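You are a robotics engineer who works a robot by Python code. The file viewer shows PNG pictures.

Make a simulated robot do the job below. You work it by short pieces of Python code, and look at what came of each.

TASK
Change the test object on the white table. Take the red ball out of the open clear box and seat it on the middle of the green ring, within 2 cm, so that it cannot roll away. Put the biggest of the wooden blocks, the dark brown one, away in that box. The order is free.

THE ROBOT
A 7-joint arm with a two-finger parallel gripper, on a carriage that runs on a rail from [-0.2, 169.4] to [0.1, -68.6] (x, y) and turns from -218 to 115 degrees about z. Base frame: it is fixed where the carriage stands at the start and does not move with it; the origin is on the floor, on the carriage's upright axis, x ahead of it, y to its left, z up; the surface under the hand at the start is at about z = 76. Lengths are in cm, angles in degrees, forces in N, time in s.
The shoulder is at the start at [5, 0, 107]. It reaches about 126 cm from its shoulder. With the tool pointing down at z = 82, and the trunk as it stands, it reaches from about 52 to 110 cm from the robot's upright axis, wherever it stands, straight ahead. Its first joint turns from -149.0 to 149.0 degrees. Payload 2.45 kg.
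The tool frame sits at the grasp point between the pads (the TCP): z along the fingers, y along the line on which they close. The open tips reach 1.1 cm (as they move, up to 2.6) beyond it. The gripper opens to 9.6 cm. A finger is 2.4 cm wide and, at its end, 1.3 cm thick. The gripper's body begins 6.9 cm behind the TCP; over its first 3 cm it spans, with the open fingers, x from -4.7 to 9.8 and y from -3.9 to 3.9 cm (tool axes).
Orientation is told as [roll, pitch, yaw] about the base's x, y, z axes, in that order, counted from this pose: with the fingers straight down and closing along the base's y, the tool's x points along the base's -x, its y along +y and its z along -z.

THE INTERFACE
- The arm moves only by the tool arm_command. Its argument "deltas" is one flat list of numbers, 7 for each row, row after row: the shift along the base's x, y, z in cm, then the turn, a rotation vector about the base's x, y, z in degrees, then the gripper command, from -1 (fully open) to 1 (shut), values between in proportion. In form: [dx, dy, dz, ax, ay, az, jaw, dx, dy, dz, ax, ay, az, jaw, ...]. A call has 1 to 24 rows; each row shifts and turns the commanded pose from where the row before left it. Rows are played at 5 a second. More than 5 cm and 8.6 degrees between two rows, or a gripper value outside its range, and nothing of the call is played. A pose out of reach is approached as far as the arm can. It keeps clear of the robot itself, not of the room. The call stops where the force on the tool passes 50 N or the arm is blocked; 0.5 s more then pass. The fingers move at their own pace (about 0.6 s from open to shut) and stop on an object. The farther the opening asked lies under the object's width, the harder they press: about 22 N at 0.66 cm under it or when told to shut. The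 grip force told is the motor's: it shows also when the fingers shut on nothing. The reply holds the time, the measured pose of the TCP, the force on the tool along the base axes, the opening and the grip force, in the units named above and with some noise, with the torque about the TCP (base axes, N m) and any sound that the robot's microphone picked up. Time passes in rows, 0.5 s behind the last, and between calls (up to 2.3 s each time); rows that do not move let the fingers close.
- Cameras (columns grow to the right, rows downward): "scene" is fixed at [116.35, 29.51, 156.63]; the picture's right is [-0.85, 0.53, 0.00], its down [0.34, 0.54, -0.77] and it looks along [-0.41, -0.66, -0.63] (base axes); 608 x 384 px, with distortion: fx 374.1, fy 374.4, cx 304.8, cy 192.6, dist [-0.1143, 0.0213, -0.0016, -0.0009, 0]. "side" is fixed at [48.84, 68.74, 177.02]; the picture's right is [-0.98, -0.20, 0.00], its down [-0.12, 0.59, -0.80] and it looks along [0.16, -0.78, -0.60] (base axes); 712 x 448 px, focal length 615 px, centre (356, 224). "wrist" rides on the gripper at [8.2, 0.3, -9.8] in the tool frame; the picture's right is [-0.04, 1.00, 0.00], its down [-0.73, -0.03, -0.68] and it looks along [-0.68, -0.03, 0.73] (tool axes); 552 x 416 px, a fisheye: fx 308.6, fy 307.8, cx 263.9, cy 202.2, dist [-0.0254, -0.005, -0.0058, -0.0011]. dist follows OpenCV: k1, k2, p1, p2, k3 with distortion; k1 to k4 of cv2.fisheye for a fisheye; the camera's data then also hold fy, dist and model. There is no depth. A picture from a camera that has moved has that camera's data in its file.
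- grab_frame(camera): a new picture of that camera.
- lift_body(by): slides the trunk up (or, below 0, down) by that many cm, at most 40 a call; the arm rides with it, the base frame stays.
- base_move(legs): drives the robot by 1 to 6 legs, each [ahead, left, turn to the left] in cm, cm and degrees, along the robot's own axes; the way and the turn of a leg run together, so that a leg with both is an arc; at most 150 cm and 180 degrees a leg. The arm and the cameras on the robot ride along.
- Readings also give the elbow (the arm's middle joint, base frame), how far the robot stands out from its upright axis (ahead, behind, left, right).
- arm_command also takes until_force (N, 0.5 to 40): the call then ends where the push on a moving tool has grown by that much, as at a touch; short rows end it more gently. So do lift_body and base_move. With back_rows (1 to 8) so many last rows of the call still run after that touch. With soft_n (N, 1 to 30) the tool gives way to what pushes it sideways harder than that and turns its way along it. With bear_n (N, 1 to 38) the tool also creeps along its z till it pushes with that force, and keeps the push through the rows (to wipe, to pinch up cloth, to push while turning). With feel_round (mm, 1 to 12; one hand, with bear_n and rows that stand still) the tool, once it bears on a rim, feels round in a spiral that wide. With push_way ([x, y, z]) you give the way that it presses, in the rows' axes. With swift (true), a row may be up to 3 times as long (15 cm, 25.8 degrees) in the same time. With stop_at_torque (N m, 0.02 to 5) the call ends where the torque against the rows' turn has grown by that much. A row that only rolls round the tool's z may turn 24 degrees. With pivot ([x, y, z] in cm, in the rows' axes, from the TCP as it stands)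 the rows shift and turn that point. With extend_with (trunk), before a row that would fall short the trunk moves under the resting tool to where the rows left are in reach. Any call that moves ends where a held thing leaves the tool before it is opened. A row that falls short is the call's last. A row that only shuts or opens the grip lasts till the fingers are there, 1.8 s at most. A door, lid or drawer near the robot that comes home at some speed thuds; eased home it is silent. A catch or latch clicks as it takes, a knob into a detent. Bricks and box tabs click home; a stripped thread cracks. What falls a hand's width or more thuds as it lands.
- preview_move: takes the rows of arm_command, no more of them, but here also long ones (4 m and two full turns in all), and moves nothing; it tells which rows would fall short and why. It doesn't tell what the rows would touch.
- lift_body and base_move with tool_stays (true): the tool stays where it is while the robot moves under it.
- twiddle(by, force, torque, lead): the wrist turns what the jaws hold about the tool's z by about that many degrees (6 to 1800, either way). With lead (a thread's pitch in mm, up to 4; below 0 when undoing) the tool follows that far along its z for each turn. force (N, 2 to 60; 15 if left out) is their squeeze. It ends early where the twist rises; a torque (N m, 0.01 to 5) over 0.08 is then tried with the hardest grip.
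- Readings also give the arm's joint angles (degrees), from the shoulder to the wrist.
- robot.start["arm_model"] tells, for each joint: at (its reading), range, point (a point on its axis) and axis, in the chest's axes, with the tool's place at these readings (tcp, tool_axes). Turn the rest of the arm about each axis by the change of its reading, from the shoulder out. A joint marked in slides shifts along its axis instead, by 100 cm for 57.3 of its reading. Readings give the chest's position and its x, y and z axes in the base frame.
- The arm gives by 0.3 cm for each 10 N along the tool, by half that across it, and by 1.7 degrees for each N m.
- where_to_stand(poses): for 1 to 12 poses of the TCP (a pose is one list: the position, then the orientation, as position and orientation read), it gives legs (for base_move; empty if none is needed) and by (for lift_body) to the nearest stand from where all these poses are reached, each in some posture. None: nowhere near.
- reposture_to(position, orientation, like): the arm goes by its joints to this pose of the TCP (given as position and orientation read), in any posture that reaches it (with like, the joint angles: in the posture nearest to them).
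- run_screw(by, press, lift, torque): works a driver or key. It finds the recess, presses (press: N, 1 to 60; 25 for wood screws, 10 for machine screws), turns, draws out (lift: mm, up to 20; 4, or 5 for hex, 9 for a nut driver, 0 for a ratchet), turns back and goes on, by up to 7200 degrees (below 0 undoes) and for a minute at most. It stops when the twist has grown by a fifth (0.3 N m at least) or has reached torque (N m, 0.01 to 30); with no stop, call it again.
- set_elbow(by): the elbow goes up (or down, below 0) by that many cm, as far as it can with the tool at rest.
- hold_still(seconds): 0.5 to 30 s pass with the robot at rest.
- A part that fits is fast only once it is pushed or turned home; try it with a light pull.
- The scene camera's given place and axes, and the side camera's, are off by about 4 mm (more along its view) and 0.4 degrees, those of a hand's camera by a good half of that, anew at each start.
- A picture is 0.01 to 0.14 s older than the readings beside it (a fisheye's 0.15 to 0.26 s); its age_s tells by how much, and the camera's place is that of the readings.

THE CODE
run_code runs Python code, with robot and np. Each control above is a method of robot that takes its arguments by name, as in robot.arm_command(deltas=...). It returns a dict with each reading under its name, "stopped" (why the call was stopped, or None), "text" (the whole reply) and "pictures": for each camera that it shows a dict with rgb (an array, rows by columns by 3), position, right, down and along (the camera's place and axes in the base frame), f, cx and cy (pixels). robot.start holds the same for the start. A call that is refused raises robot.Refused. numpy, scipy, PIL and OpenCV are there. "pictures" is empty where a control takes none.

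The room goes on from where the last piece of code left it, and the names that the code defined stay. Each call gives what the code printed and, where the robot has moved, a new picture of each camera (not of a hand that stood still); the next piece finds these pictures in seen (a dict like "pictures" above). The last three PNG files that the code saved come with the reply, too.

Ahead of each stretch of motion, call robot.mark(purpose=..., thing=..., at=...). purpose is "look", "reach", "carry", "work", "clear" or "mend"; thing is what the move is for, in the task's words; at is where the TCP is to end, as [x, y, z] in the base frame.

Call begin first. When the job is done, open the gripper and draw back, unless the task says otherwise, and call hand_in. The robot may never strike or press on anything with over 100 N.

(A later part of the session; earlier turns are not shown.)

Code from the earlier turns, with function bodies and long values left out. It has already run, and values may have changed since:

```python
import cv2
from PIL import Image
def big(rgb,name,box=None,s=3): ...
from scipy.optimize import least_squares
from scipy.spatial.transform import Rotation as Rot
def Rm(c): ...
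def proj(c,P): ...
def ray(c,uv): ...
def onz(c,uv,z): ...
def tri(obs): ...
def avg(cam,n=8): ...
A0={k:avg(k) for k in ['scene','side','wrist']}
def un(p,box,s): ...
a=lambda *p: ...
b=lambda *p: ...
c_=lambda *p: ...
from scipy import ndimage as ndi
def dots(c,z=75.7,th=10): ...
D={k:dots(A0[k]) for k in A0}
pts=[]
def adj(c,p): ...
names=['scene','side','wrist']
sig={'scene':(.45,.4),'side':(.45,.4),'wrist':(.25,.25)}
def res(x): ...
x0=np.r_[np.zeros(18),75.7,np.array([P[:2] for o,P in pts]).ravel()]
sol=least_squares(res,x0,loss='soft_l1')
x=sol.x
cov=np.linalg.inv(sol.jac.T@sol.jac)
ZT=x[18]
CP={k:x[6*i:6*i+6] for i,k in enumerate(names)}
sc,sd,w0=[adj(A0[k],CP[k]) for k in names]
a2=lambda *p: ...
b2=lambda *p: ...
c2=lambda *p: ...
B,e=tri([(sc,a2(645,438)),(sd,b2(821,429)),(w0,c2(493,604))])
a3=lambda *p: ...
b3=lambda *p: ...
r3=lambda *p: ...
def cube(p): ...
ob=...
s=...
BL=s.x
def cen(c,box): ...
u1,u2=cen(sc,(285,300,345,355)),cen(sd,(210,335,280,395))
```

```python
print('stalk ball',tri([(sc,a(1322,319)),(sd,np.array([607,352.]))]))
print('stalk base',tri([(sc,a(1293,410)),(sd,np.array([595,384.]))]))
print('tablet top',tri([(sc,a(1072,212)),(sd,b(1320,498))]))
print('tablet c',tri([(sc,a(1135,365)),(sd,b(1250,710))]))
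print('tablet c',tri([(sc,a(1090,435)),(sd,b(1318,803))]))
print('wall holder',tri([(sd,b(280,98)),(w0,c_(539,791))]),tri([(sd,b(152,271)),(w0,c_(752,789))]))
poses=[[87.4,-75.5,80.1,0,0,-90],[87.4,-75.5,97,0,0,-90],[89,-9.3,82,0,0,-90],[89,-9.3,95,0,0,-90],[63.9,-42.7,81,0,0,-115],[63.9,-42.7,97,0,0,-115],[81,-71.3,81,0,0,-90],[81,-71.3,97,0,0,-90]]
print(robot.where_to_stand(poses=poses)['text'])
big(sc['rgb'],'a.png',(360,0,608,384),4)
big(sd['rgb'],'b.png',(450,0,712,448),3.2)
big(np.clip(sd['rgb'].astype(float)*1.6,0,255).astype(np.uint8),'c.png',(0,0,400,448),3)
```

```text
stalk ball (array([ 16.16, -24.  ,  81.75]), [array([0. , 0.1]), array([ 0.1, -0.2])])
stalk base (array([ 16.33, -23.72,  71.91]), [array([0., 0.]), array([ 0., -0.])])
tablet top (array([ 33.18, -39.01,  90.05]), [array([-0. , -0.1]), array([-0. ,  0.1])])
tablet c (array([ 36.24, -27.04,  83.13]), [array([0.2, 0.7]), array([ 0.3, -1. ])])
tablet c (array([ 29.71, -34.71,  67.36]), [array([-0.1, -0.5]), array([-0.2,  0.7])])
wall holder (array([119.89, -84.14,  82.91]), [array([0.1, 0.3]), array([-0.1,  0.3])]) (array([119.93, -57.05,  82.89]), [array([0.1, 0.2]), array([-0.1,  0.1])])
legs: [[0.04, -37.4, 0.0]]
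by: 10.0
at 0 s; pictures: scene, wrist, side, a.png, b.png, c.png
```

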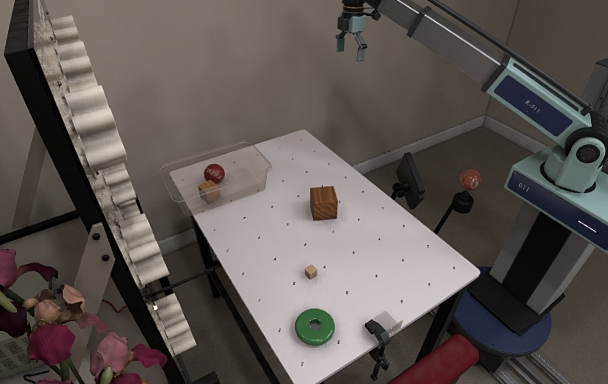

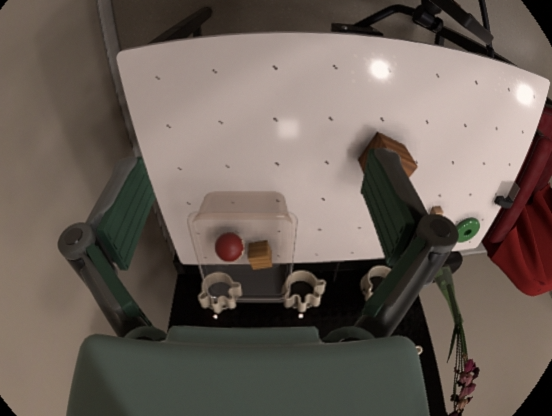

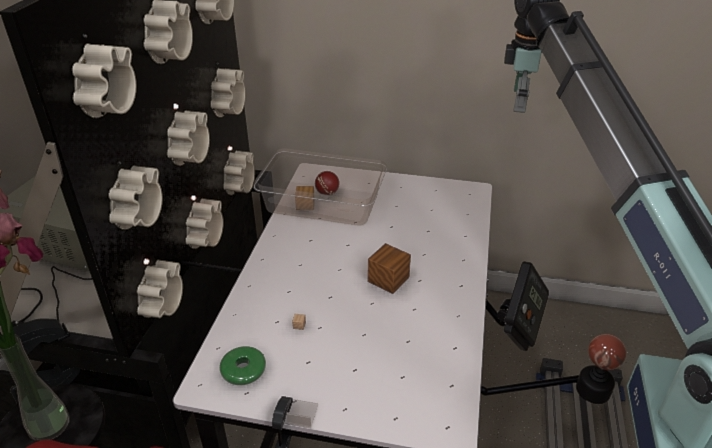

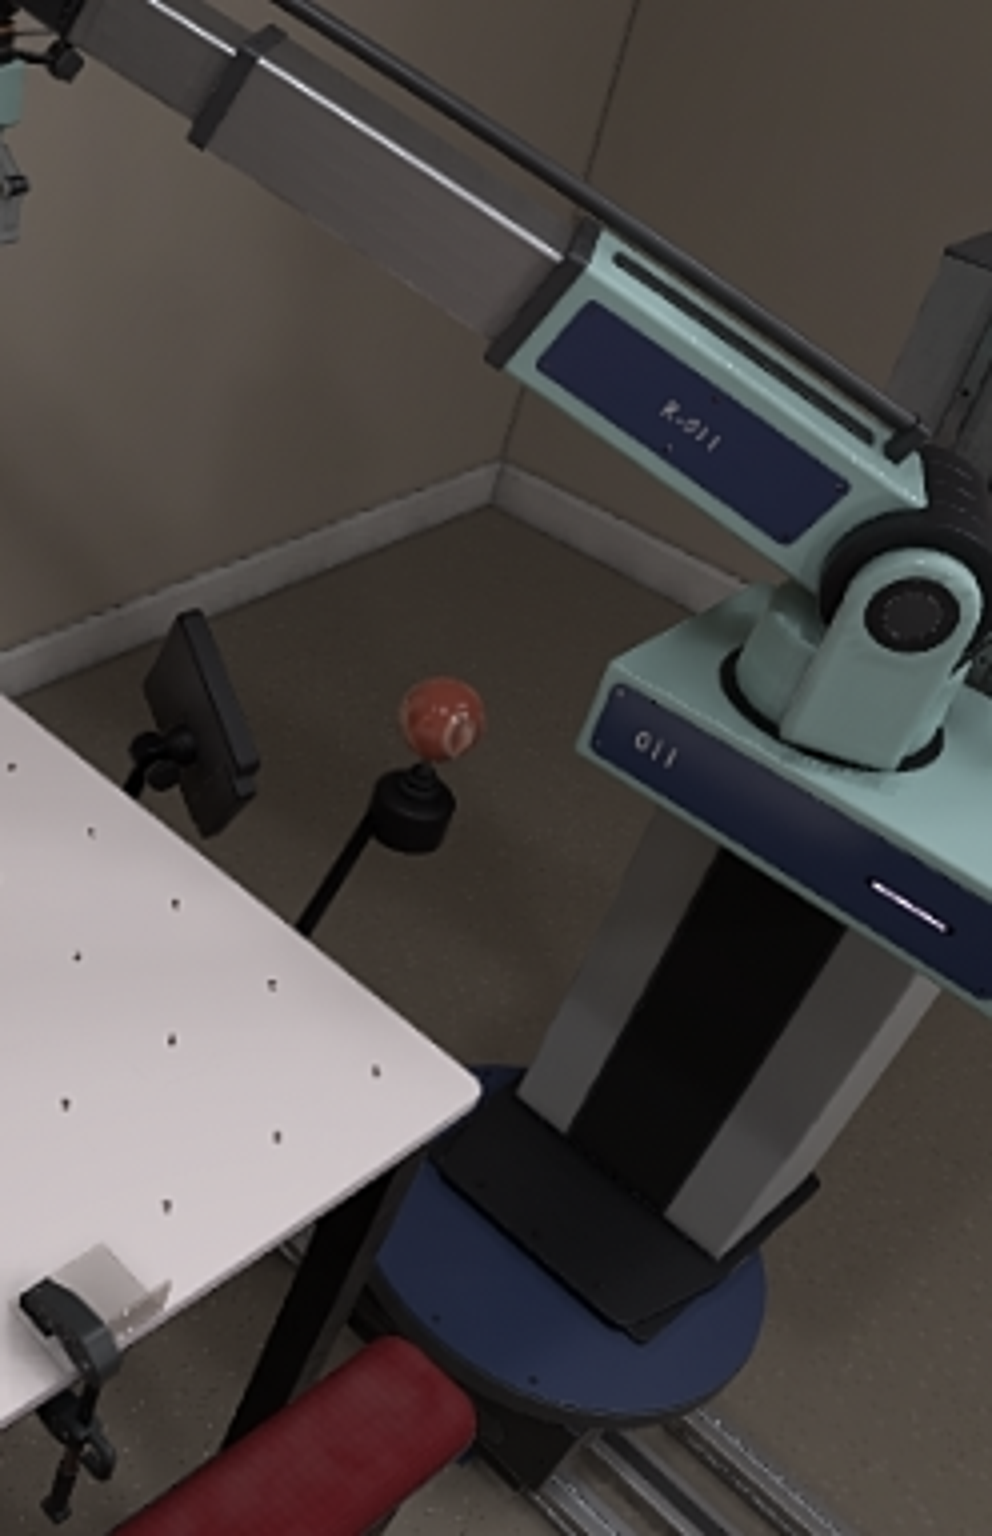

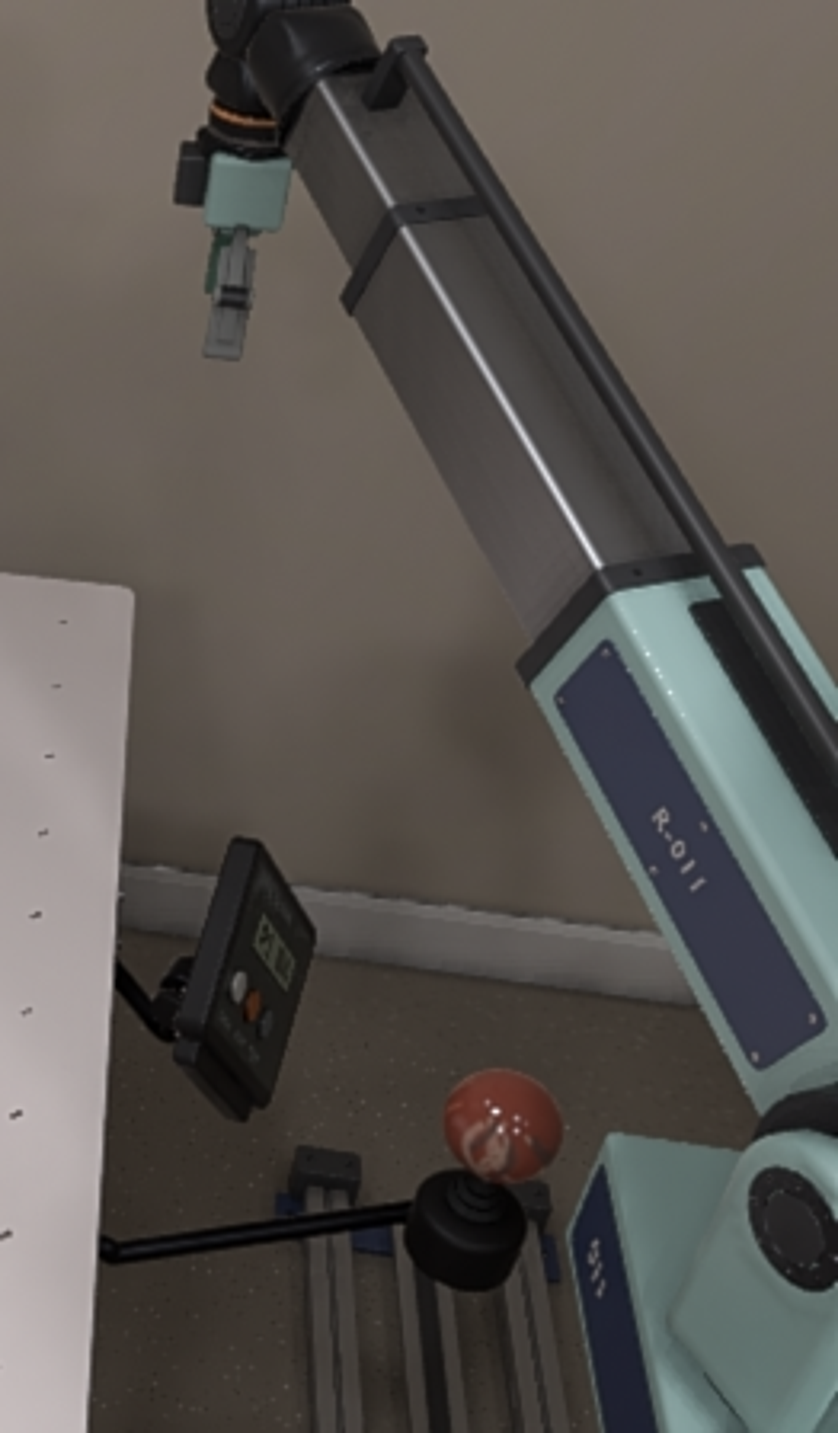

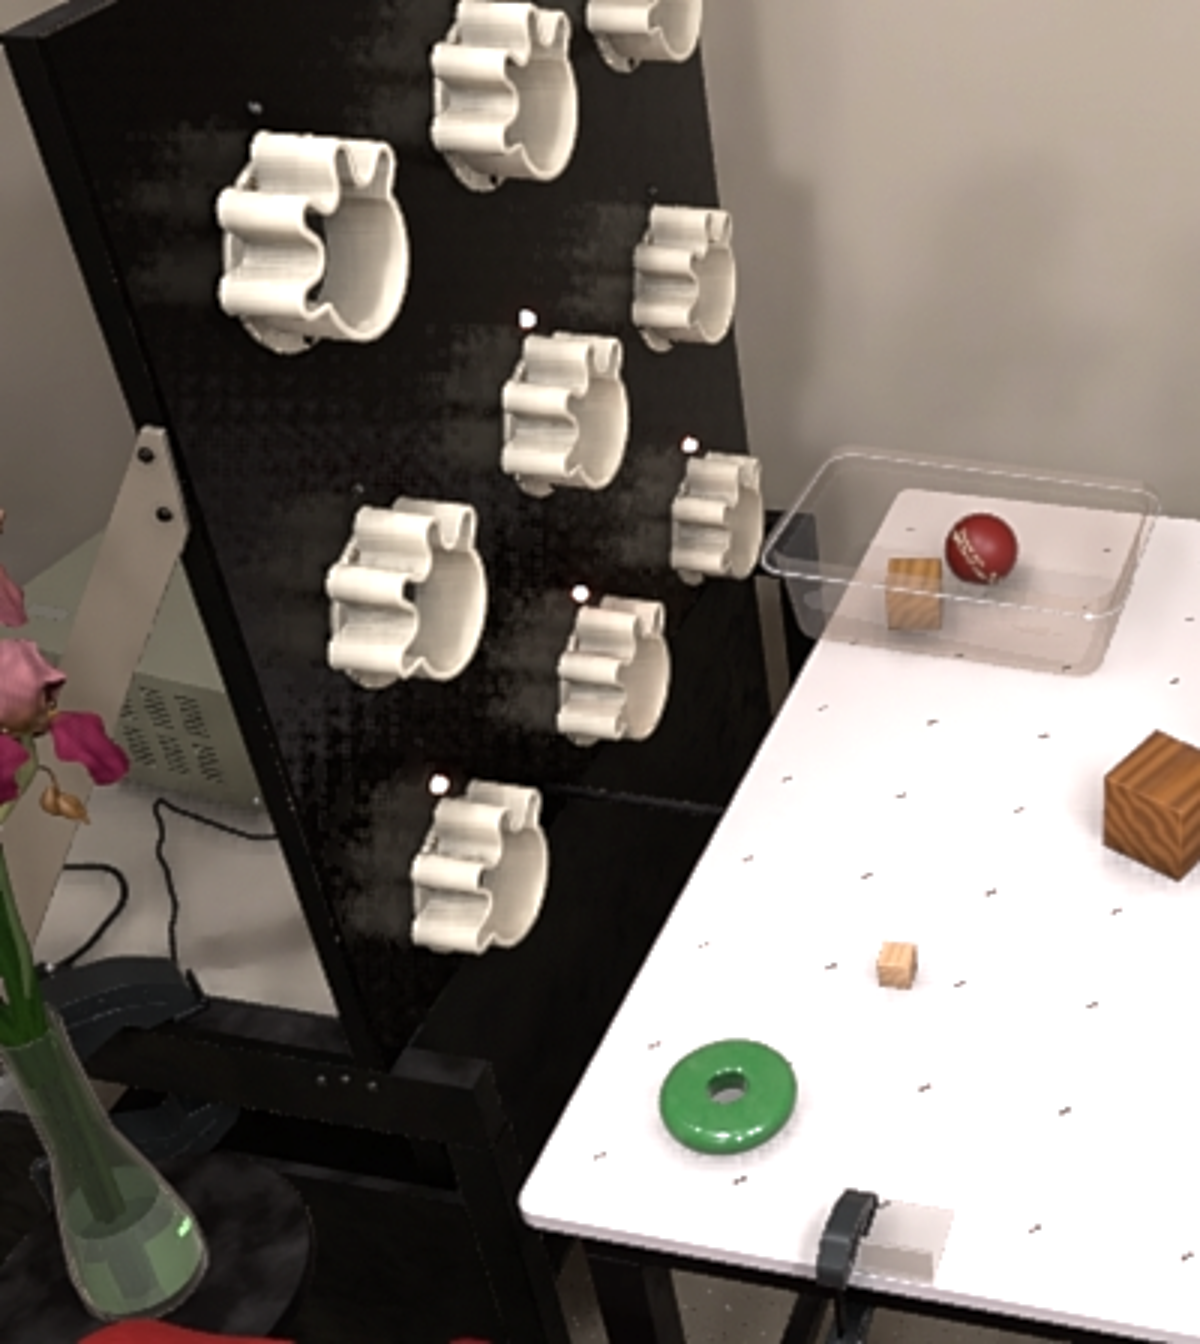

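```python
a4=lambda *p:un(p,(360,0),4); b4=lambda *p:un(p,(450,0),3.2)
print('chest top',tri([(sc,a4(612,660)),(sd,b4(608,1135))]))
print('chest bottom',tri([(sc,a4(577,748)),(sd,b4(568,1235))]))
K=np.array([16.16,-24,81.75])
print('knob d',np.linalg.norm(K-sc['position'])*np.linalg.norm(ray(sc,a4(399,719))-ray(sc,a4(487,719))),np.linalg.norm(K-sd['position'])*np.linalg.norm(ray(sd,b4(503,1068))-ray(sd,b4(503,1185))))
print('base d',np.linalg.norm(K-sc['position'])*np.linalg.norm(ray(sc,a4(368,810))-ray(sc,a4(456,810))))
for z in [15,20,25,30]:
    print(z,[onz(sc,a4(*p),z) for p in [(518,1097),(567,1135),(665,1213),(722,1260),(640,1338),(435,1165)]])
for p in [(88,-75.5,80),(88,-75.5,97)]:
  print(robot.where_to_stand(poses=[[*p,0,0,-90]])['text'])
```

```text
chest top (array([ 14.74, -12.87,  93.94]), [array([0.1, 0.3]), array([ 0.1, -0.5])])
chest bottom (array([ 14.71, -12.8 ,  85.45]), [array([0.1, 0.3]), array([ 0.1, -0.5])])
knob d 7.128309403219592 7.261283342417819
base d 7.201879691534523
15 [array([-18.77, -16.29,  15.  ]), array([-19.02,  -9.17,  15.  ]), array([-19.28,   4.51,  15.  ]), array([-19.25,  12.18,  15.  ]), array([-2.81, 12.44, 15.  ]), array([ -2.02, -15.51,  15.  ])]
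20 [array([-14.  , -14.68,  20.  ]), array([-14.24,  -7.81,  20.  ]), array([-14.49,   5.4 ,  20.  ]), array([-14.47,  12.79,  20.  ]), array([ 1.39, 13.05, 20.  ]), array([  2.16, -13.92,  20.  ])]
25 [array([ -9.24, -13.06,  25.  ]), array([-9.47, -6.44, 25.  ]), array([-9.71,  6.28, 25.  ]), array([-9.68, 13.41, 25.  ]), array([ 5.59, 13.65, 25.  ]), array([  6.33, -12.33,  25.  ])]
30 [array([ -4.47, -11.44,  30.  ]), array([-4.69, -5.07, 30.  ]), array([-4.93,  7.16, 30.  ]), array([-4.9 , 14.02, 30.  ]), array([ 9.8 , 14.25, 30.  ]), array([ 10.51, -10.74,  30.  ])]
legs: [[0.06, -59.9, 0.0]]
by: 0.0
legs: [[0.06, -59.9, 0.0]]
by: 0.0
at 0 s; pictures: scene, wrist, side
```

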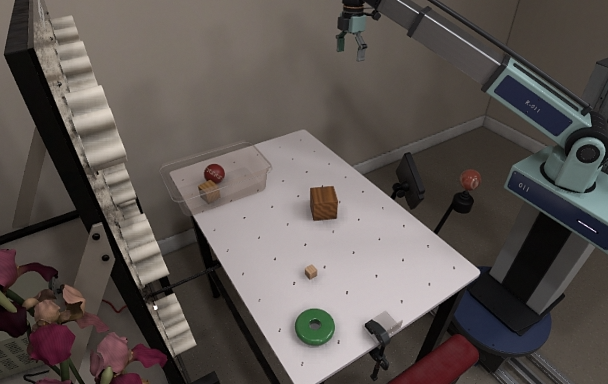

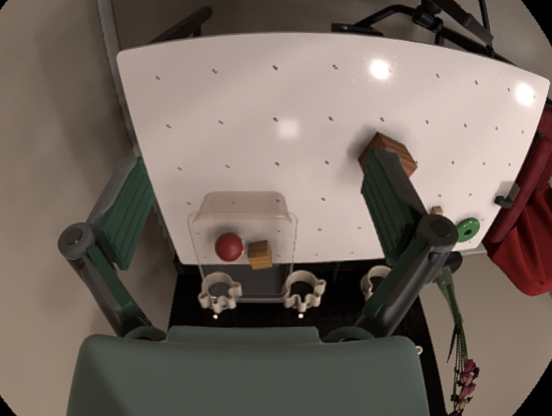

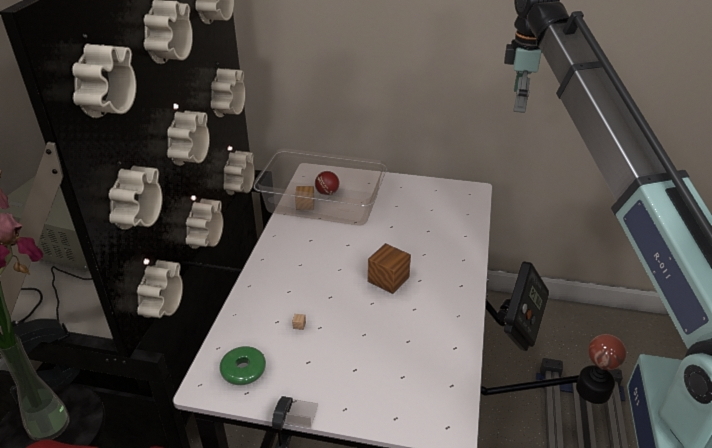

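```python
robot.mark(purpose='reach',thing='red ball',at=[87.4,-75.5,80.1])
r=robot.lift_body(by=10,tool_stays=True); print(r['text'])
if r['stopped'] is None and r['chest position'][2]>115:
    r=robot.base_move(legs=[[0,-30,0]],tool_stays=True); print(r['text'])
```

```text
clock: 2.0
position: [38.74, -65.45, 115.84]
orientation: [0.0, 0.1, 0.0]
wrist_force: [-0.1, 0.2, 0.4]
torque: [0.0, 0.01, 0.03]
finger_gap: 9.57
grasp_force: 0.1
joint angles: [62.7, 105.7, 12.8, 4.7, 0.0, -105.7, -62.7]
elbow: [34.45, -56.55, 134.97]
trunk travel left (down, up): [-67.5, 3.5]
robot x, y, heading: [-0.08, 0.07, 0.2]
stands out: [43.8, 26.7, 190.4, 89.6]
chest position: [-0.09, 0.03, 116.9]
chest axes: [[1.0, 0.0, 0.0], [0.0, 1.0, 0.0001], [0.0, -0.0001, 1.0]]
clock: 8.6
position: [38.48, -65.98, 116.04]
orientation: [0.0, 0.0, -0.4]
wrist_force: [0.5, 0.6, 0.9]
torque: [0.01, 0.02, 0.01]
finger_gap: 9.57
grasp_force: 0.1
joint angles: [46.4, 113.0, 4.0, 0.1, 0.0, -113.0, -46.4]
elbow: [32.56, -59.33, 133.57]
trunk travel left (down, up): [-67.4, 3.6]
robot x, y, heading: [-0.18, -30.32, -0.2]
stands out: [44.0, 26.7, 220.8, 59.4]
chest position: [0.01, -30.36, 116.88]
chest axes: [[1.0, -0.0065, 0.0], [0.0065, 1.0, -0.0001], [0.0, 0.0001, 1.0]]
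at 9 s; pictures: scene, wrist, side
```

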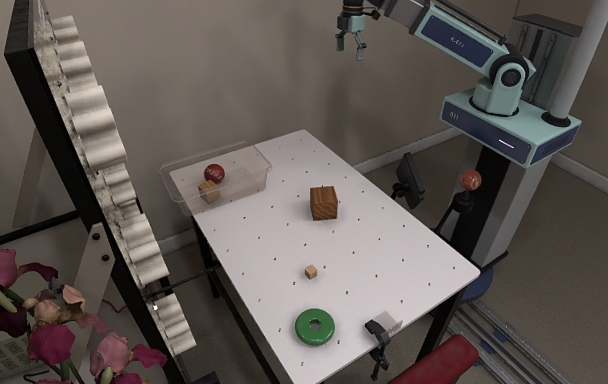

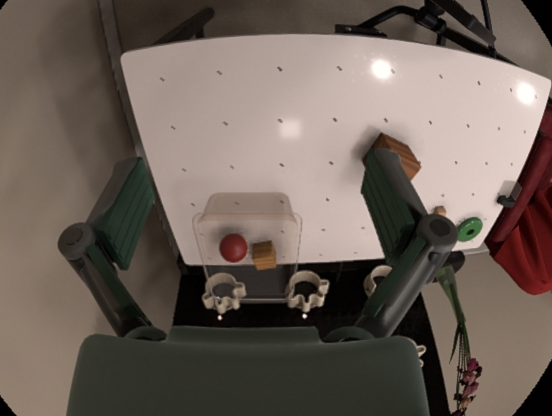

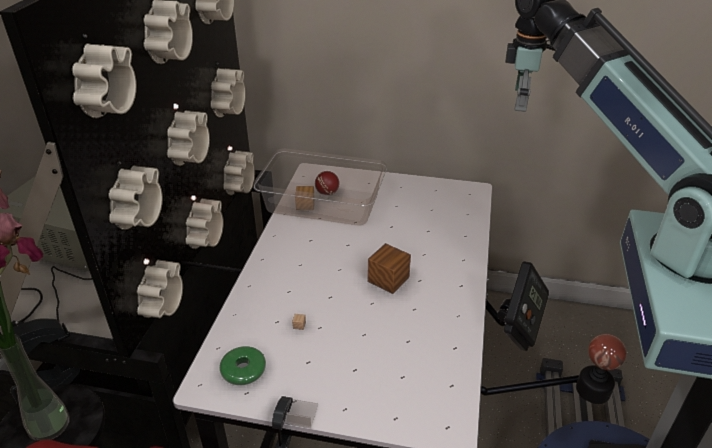

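```python
from math import comb
last=r
def bez(ctrl,n=400):
    C=np.array(ctrl,float); k=len(C)-1; t=np.linspace(0,1,n)[:,None]
    return sum(comb(k,i)*t**i*(1-t)**(k-i)*C[i] for i in range(k+1))
def plan(ctrl,yaw,jaw,n,start=None,turn=(0,1),ramp=(.25,.3),jaw0=None):
    st=start or last
    p0=np.array(st['position'],float); R0=Rot.from_euler('xyz',st['orientation'],degrees=True)
    R1=Rot.from_euler('z',yaw,degrees=True); rv=(R1*R0.inv()).as_rotvec(degrees=True)
    c=bez([p0]+list(ctrl)); s=np.r_[0,np.cumsum(np.linalg.norm(np.diff(c,axis=0),axis=1))]
    tt=(np.arange(n)+.5)/n; v=np.minimum(1,np.minimum(tt/ramp[0],(1-tt)/ramp[1])); v=np.sin(v*np.pi/2)
    u=np.r_[0,np.cumsum(v)]/v.sum()
    P=np.stack([np.interp(u*s[-1],s,c[:,i]) for i in range(3)],1)
    w=np.clip((u-turn[0])/(turn[1]-turn[0]),0,1)
    J=np.full(n,jaw,float) if jaw0 is None else jaw0+(jaw-jaw0)*u[1:]
    rows=np.c_[np.diff(P,axis=0),np.diff(w)[:,None]*rv,J]
    assert np.linalg.norm(rows[:,:3],axis=1).max()<4.95 and np.linalg.norm(rows[:,3:6],axis=1).max()<8.5,(np.linalg.norm(rows[:,:3],axis=1).max(),np.linalg.norm(rows[:,3:6],axis=1).max())
    return rows,P
def run(rows,**kw):
    global last
    last=robot.arm_command(deltas=[float(v) for v in np.array(rows).ravel()],**kw); print(last['text']); return last
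rows,P=plan([[80,-74,106],[87.4,-75.5,102],[87.4,-75.5,92]],-90,-1,18,turn=(0,.92))
print(P); pv=robot.preview_move(deltas=[float(v) for v in rows.ravel()]); print(pv['text'])
```

```text
[[ 38.48 -65.98 116.04]
 [ 39.15 -66.11 115.88]
 [ 41.1  -66.49 115.4 ]
 [ 44.07 -67.06 114.67]
 [ 47.71 -67.76 113.76]
 [ 51.58 -68.51 112.77]
 [ 55.44 -69.26 111.76]
 [ 59.3  -70.01 110.7 ]
 [ 63.14 -70.75 109.6 ]
 [ 66.96 -71.5  108.44]
 [ 70.75 -72.23 107.18]
 [ 74.5  -72.96 105.78]
 [ 78.16 -73.68 104.18]
 [ 81.66 -74.36 102.22]
 [ 84.64 -74.95  99.75]
 [ 86.52 -75.32  96.89]
 [ 87.24 -75.47  94.3 ]
 [ 87.39 -75.5   92.59]
 [ 87.4  -75.5   92.  ]]
every row is in reach
at 9 s; pictures: scene, wrist, side
```

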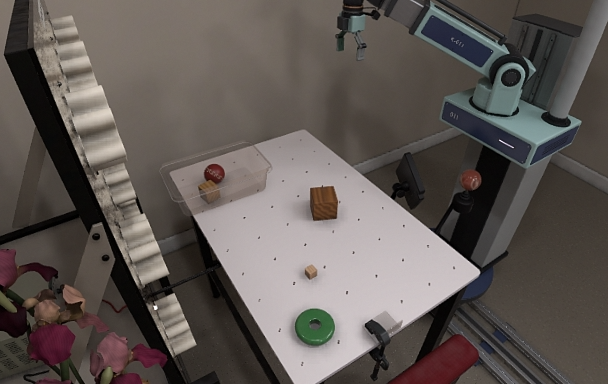

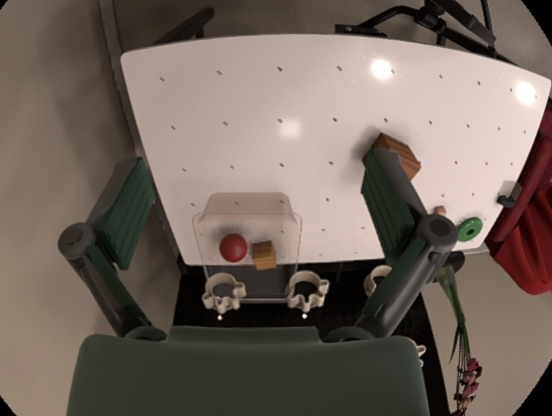

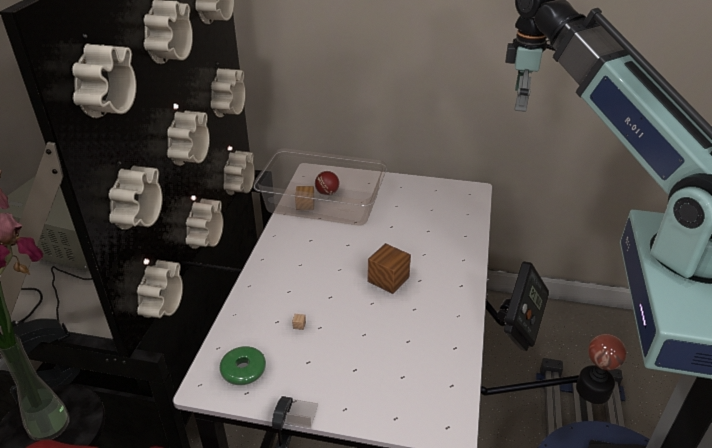

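```python
run(rows)
w1=avg('wrist',5)
big(w1['rgb'],'a.png',None,2.5)
print(proj(w1,B),proj(adj(w1,np.zeros(6)),B))
```

```text
clock: 12.7
position: [87.47, -75.63, 91.87]
orientation: [-0.2, 0.1, -90.0]
wrist_force: [0.8, 0.3, 0.1]
torque: [0.01, 0.0, -0.02]
finger_gap: 9.57
grasp_force: 0.0
joint angles: [28.4, 88.0, 15.5, 12.1, 0.0, -88.1, 61.3]
elbow: [78.77, -70.74, 113.91]
joints allow a turn about the tool's z of: [110.0, -230.0]
trunk travel left (down, up): [-67.4, 3.6]
robot x, y, heading: [-0.18, -30.32, -0.2]
stands out: [94.7, 26.7, 220.8, 59.4]
chest position: [0.01, -30.37, 116.88]
chest axes: [[1.0, -0.0065, 0.0], [0.0065, 1.0, 0.0], [0.0, 0.0, 1.0]]
[[260.85  82.71]] [[260.85  82.71]]
at 13 s; pictures: scene, wrist, side, a.png
```

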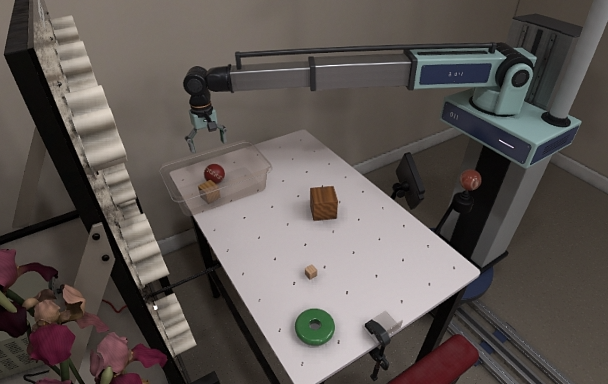

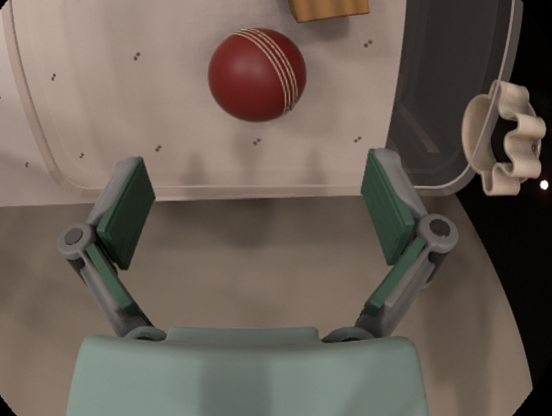

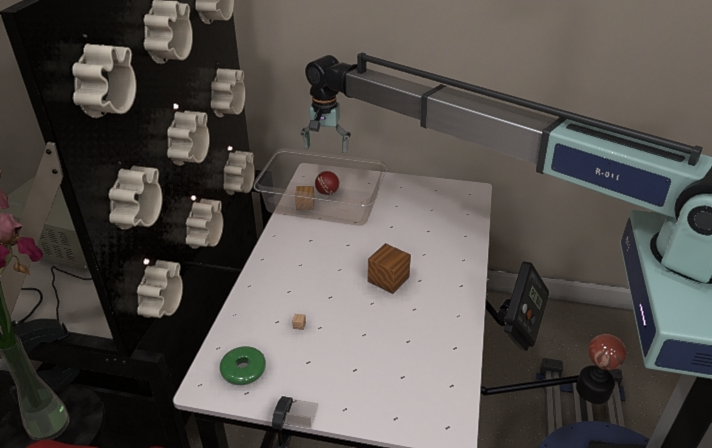

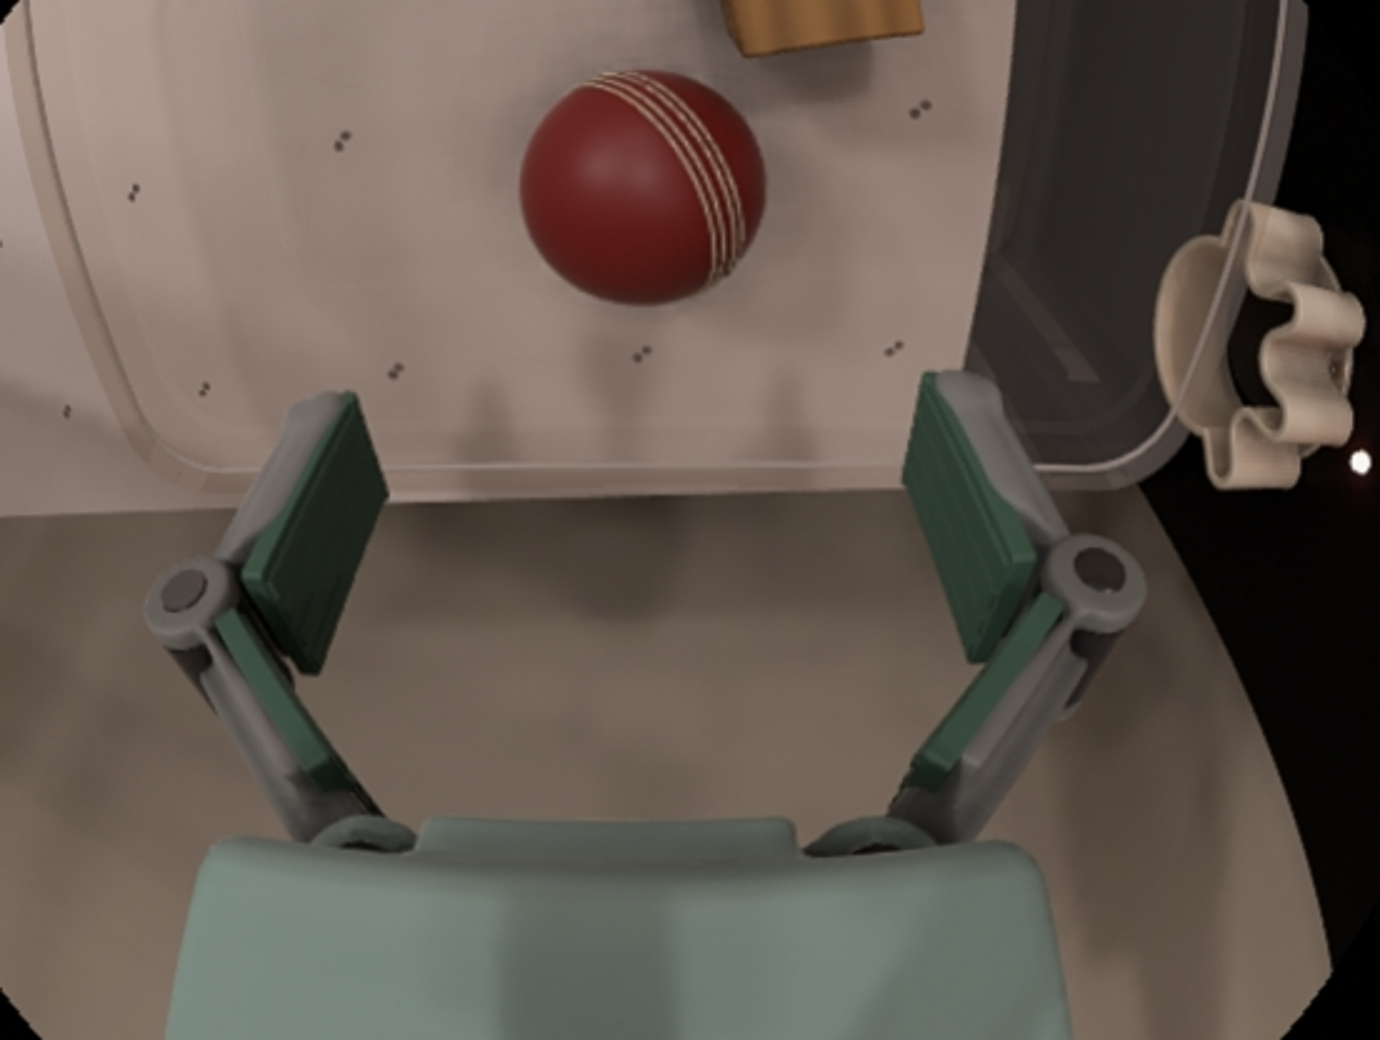

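```python
def ballfit(c,box=None,thr=35):
    im=c['rgb'].astype(float); m=((im[...,0]-im[...,1])/(im.sum(2)+1)>0.2)&(im[...,0]-im[...,1]>15)&(im[...,1]<im[...,2]*1.35+6)
    if box:
        mm=np.zeros_like(m); mm[box[1]:box[3],box[0]:box[2]]=1; m&=mm
    m=ndi.binary_closing(m,iterations=4); lab,n=ndi.label(m); m=lab==(np.argmax(np.bincount(lab.ravel())[1:])+1)
    ys,xs=np.nonzero(m); h=cv2.convexHull(np.c_[xs,ys].astype(np.int32))[:,0]
    R=np.array([ray(c,p) for p in h]); d0=R.mean(0)
    s=least_squares(lambda p:(np.arccos(R@(p[:3]/np.linalg.norm(p[:3])))-p[3])*300,[*d0,.15],loss='soft_l1',f_scale=.5)
    return s.x[:3]/np.linalg.norm(s.x[:3]),s.x[3]+.3/c['f']
d,ang=ballfit(w1,(200,20,315,130)); print(d,ang,proj(w1,w1['position']+d*20))
for rr in [3.5,3.57,3.62]: print(rr,w1['position']+d*rr/np.sin(ang))
print(onz(w1,proj(w1,w1['position']+d*20)[0],80.1))
G=x[19:].reshape(-1,2)
for p in [(342,141),(920,109),(642,354),(395,371),(894,349),(133,192),(204,389),(67,411)]:
    Q=onz(w1,c_(*p),ZT); i=np.argmin(np.linalg.norm(G-Q[:2],axis=1)); print(Q,G[i],Q[:2]-G[i])
print('mid corner',onz(w1,c_(747,56),81.4),onz(w1,c_(923,32),81.4))
for z in [85,86,86.5,87]: print(z,onz(w1,c_(640,466),z),onz(w1,c_(640,488),z),onz(w1,c_(48,200),z),onz(w1,c_(1250,190),z))
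w1['position'],w1['along']
```

```text
[-0.04 -0.32 -0.95] 0.15253273521000937 [[256.66  73.97]]
3.5 [ 87.11 -74.85  80.04]
3.57 [ 87.09 -75.    79.6 ]
3.62 [ 87.08 -75.1   79.29]
[ 87.11 -74.83  80.1 ]
[ 76.41 -73.27  75.99] [ 76.8  -73.91] [-0.39  0.64]
[ 96.57 -73.16  75.99] [ 96.99 -83.8 ] [-0.42 10.63]
[ 86.58 -83.2   75.99] [ 76.67 -84.06] [9.91 0.86]
[ 76.35 -83.31  75.99] [ 76.67 -84.06] [-0.32  0.75]
[ 96.65 -83.12  75.99] [ 96.99 -83.8 ] [-0.35  0.68]
[ 66.37 -73.2   75.99] [ 66.8  -73.92] [-0.44  0.72]
[ 66.46 -83.23  75.99] [ 66.82 -83.97] [-0.36  0.74]
[ 56.43 -83.39  75.99] [ 56.67 -84.17] [-0.24  0.78]
mid corner [ 90.02 -70.7   81.4 ] [ 94.7  -69.72  81.4 ]
85 [ 86.8  -81.44  85.  ] [ 86.75 -82.27  85.  ] [ 70.47 -70.55  85.  ] [103.98 -71.8   85.  ]
86 [ 86.87 -80.61  86.  ] [ 86.82 -81.4   86.  ] [ 71.51 -70.37  86.  ] [103.03 -71.55  86.  ]
86.5 [ 86.9 -80.2  86.5] [ 86.86 -80.96  86.5 ] [ 72.03 -70.28  86.5 ] [102.55 -71.42  86.5 ]
87 [ 86.93 -79.79  87.  ] [ 86.89 -80.52  87.  ] [ 72.54 -70.18  87.  ] [102.08 -71.29  87.  ]
at 13 s; pictures: none, as the robot has not moved
```

```python
T0=np.diag([-1.,1,-1])
def toolR(o): return Rot.from_euler('xyz',o,degrees=True).as_matrix()@T0
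Rt=toolR(last['orientation']); pt=np.array(last['position'])
print('cam in tool',Rt.T@(w1['position']-pt), Rt.T@w1['along'])
for q,uv in [((1.2,-4.785,1.1),c_(353,393)),((-1.2,-4.785,1.1),c_(388,493)),((1.2,4.785,1.1),c_(925,374)),((-1.2,4.785,1.1),c_(903,481))]:
    dd=Rt.T@ray(w1,uv); cp=Rt.T@(w1['position']-pt); 
    print(q,proj(w1,pt+Rt@np.array(q))[0],uv,cp+dd*(q[1]-cp[1])/dd[1],cp+dd*(q[2]-cp[2])/dd[2])
for k,uvs in [('hinge',(c_(183,590),c_(1100,570)))]:
    for uv in uvs:
        dd=Rt.T@ray(w1,uv); print(k,cp+dd*(1.4-cp[0])/dd[0])
s1=avg('side',6); c1=avg('scene',6)
s1a,c1a=adj(s1,CP['side']),adj(c1,CP['scene'])
def overlay(c,box,s,P,name):
    im=Image.fromarray(c['rgb']).crop(box); im=np.array(im.resize((im.width*s,im.height*s),Image.BICUBIC))
    for uv in proj(c,P):
        p=((uv-np.array(box[:2])+.5)*s-.5).round().astype(int); cv2.circle(im,tuple(int(v) for v in p),3,(255,255,0),-1)
    Image.fromarray(im).save(name)
tips=[pt+Rt@np.array([i*1.2,j*y,1.1]) for i in(-1,1) for j in(-1,1) for y in (4.785,6.08)]
overlay(s1a,(290,90,365,165),14,tips,'a.png'); overlay(c1a,(175,100,240,165),16,tips,'b.png')
overlay(w1,(50,130,470,300),3,tips,'c.png')
```

```text
cam in tool [ 8.15  0.45 -9.97] [-0.68 -0.03  0.73]
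(1.2, -4.785, 1.1) [152.28 151.71] [140.9 156.9] [ 1.75 -4.79 -0.11] [ 0.97 -5.42  1.1 ]
(-1.2, -4.785, 1.1) [164.6  192.12] [154.9 196.9] [-0.48 -4.79 -0.05] [-1.49 -5.39  1.1 ]
(1.2, 4.785, 1.1) [368.88 143.91] [369.7 149.3] [1.06 4.79 0.89] [0.92 4.87 1.1 ]
(-1.2, 4.785, 1.1) [360.77 185.86] [360.9 192.1] [-1.43  4.79  0.91] [-1.6   4.86  1.1 ]
hinge [ 1.4  -6.41 -4.08]
hinge [ 1.4   5.87 -4.14]
at 13 s; pictures: a.png, b.png, c.png
```

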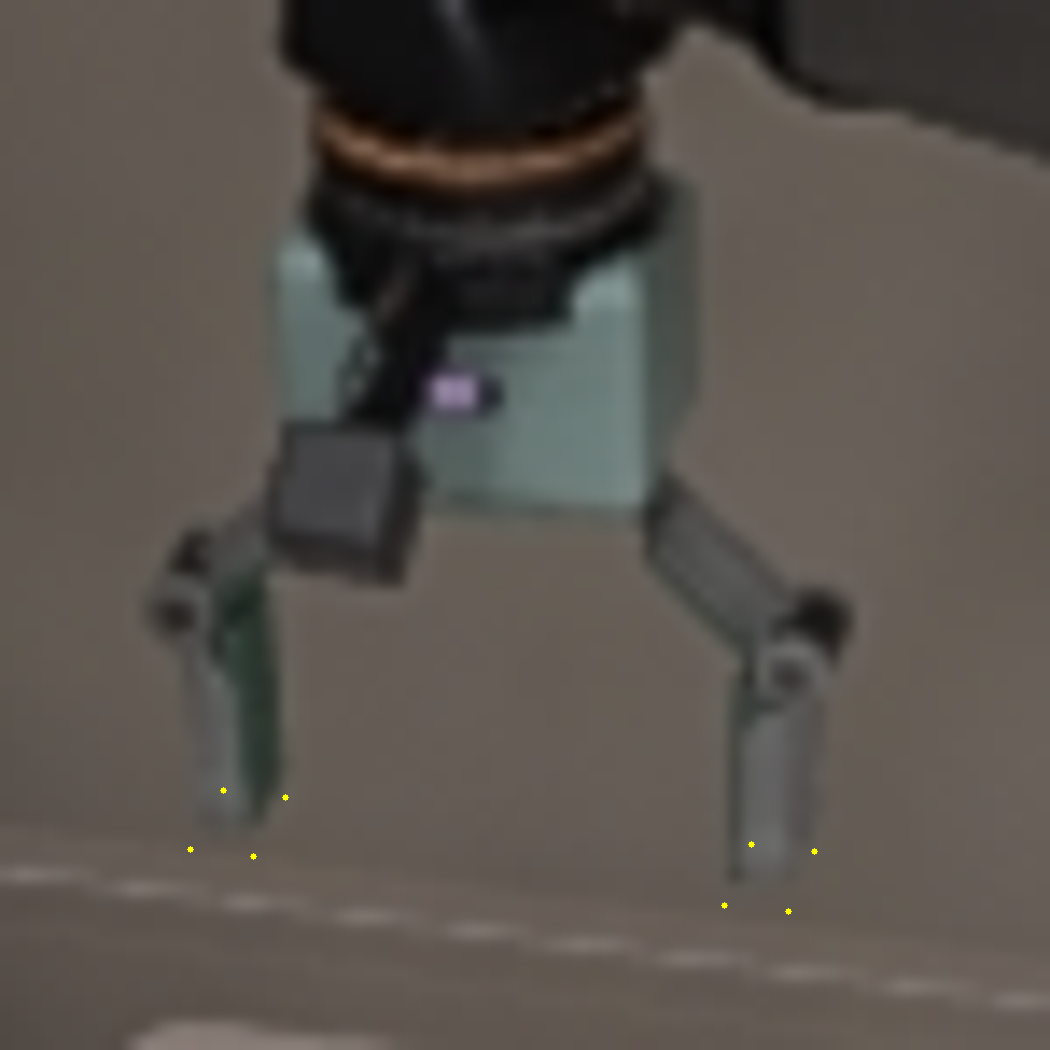

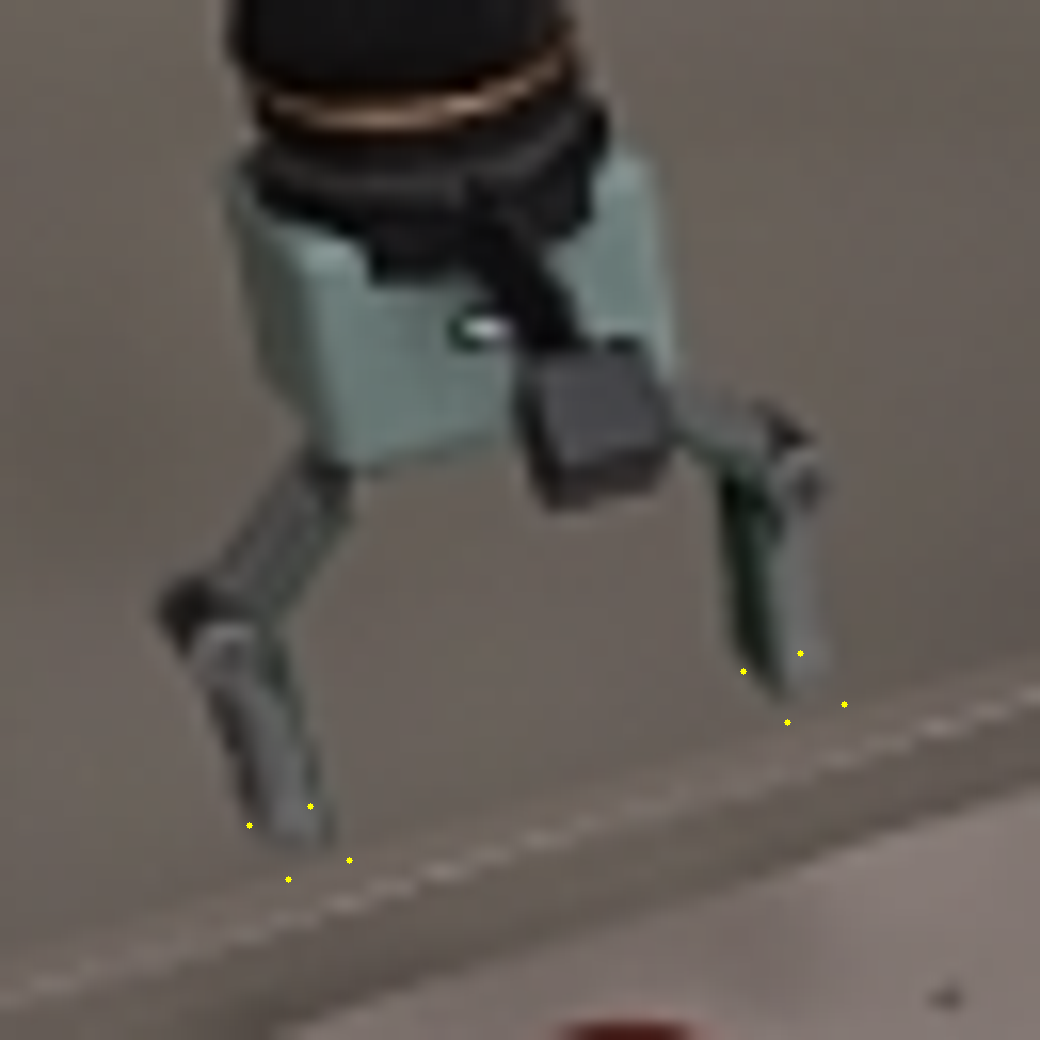

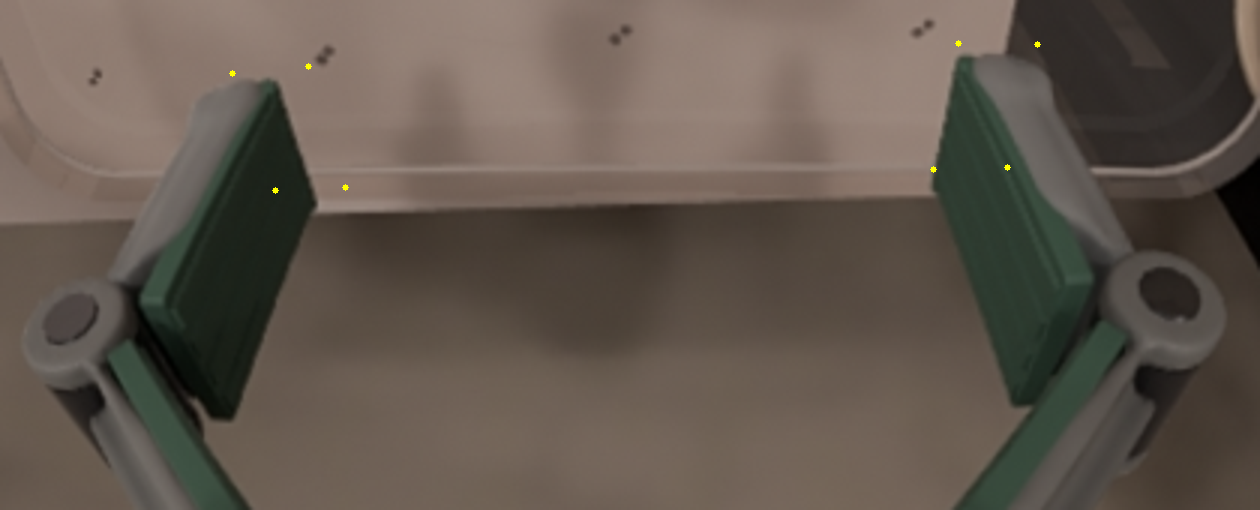

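```python
rows,P=plan([[87.37,-75.05,87],[87.37,-75.05,79.9]],-90,-1,8,ramp=(.3,.5))
rows=np.vstack([rows,[0,0,0,0,0,0,-1],[0,0,0,0,0,0,1]])
run(rows)
w2=avg('wrist',4); big(w2['rgb'],'a.png',None,2.5)
big(avg('side',4)['rgb'],'b.png',(245,110,395,235),8)
```

```text
clock: 15.8
position: [87.12, -75.1, 80.26]
orientation: [0.3, -0.2, -90.0]
wrist_force: [0.0, 0.9, 1.8]
mean force: [-0.11, -0.19, 1.13]
torque: [0.03, 0.01, 0.03]
finger_gap: 7.11
grasp_force: 21.4
joint angles: [28.1, 80.8, 15.5, 12.3, 0.0, -80.5, 61.5]
elbow: [78.5, -70.23, 103.46]
joints allow a turn about the tool's z of: [110.0, -230.0]
trunk travel left (down, up): [-67.4, 3.6]
robot x, y, heading: [-0.18, -30.33, -0.2]
stands out: [93.1, 26.7, 220.8, 59.4]
chest position: [-0.01, -30.37, 116.88]
chest axes: [[1.0, -0.0065, 0.0002], [0.0065, 1.0, -0.0001], [-0.0002, 0.0001, 1.0]]
at 16 s; pictures: scene, wrist, side, a.png, b.png
```

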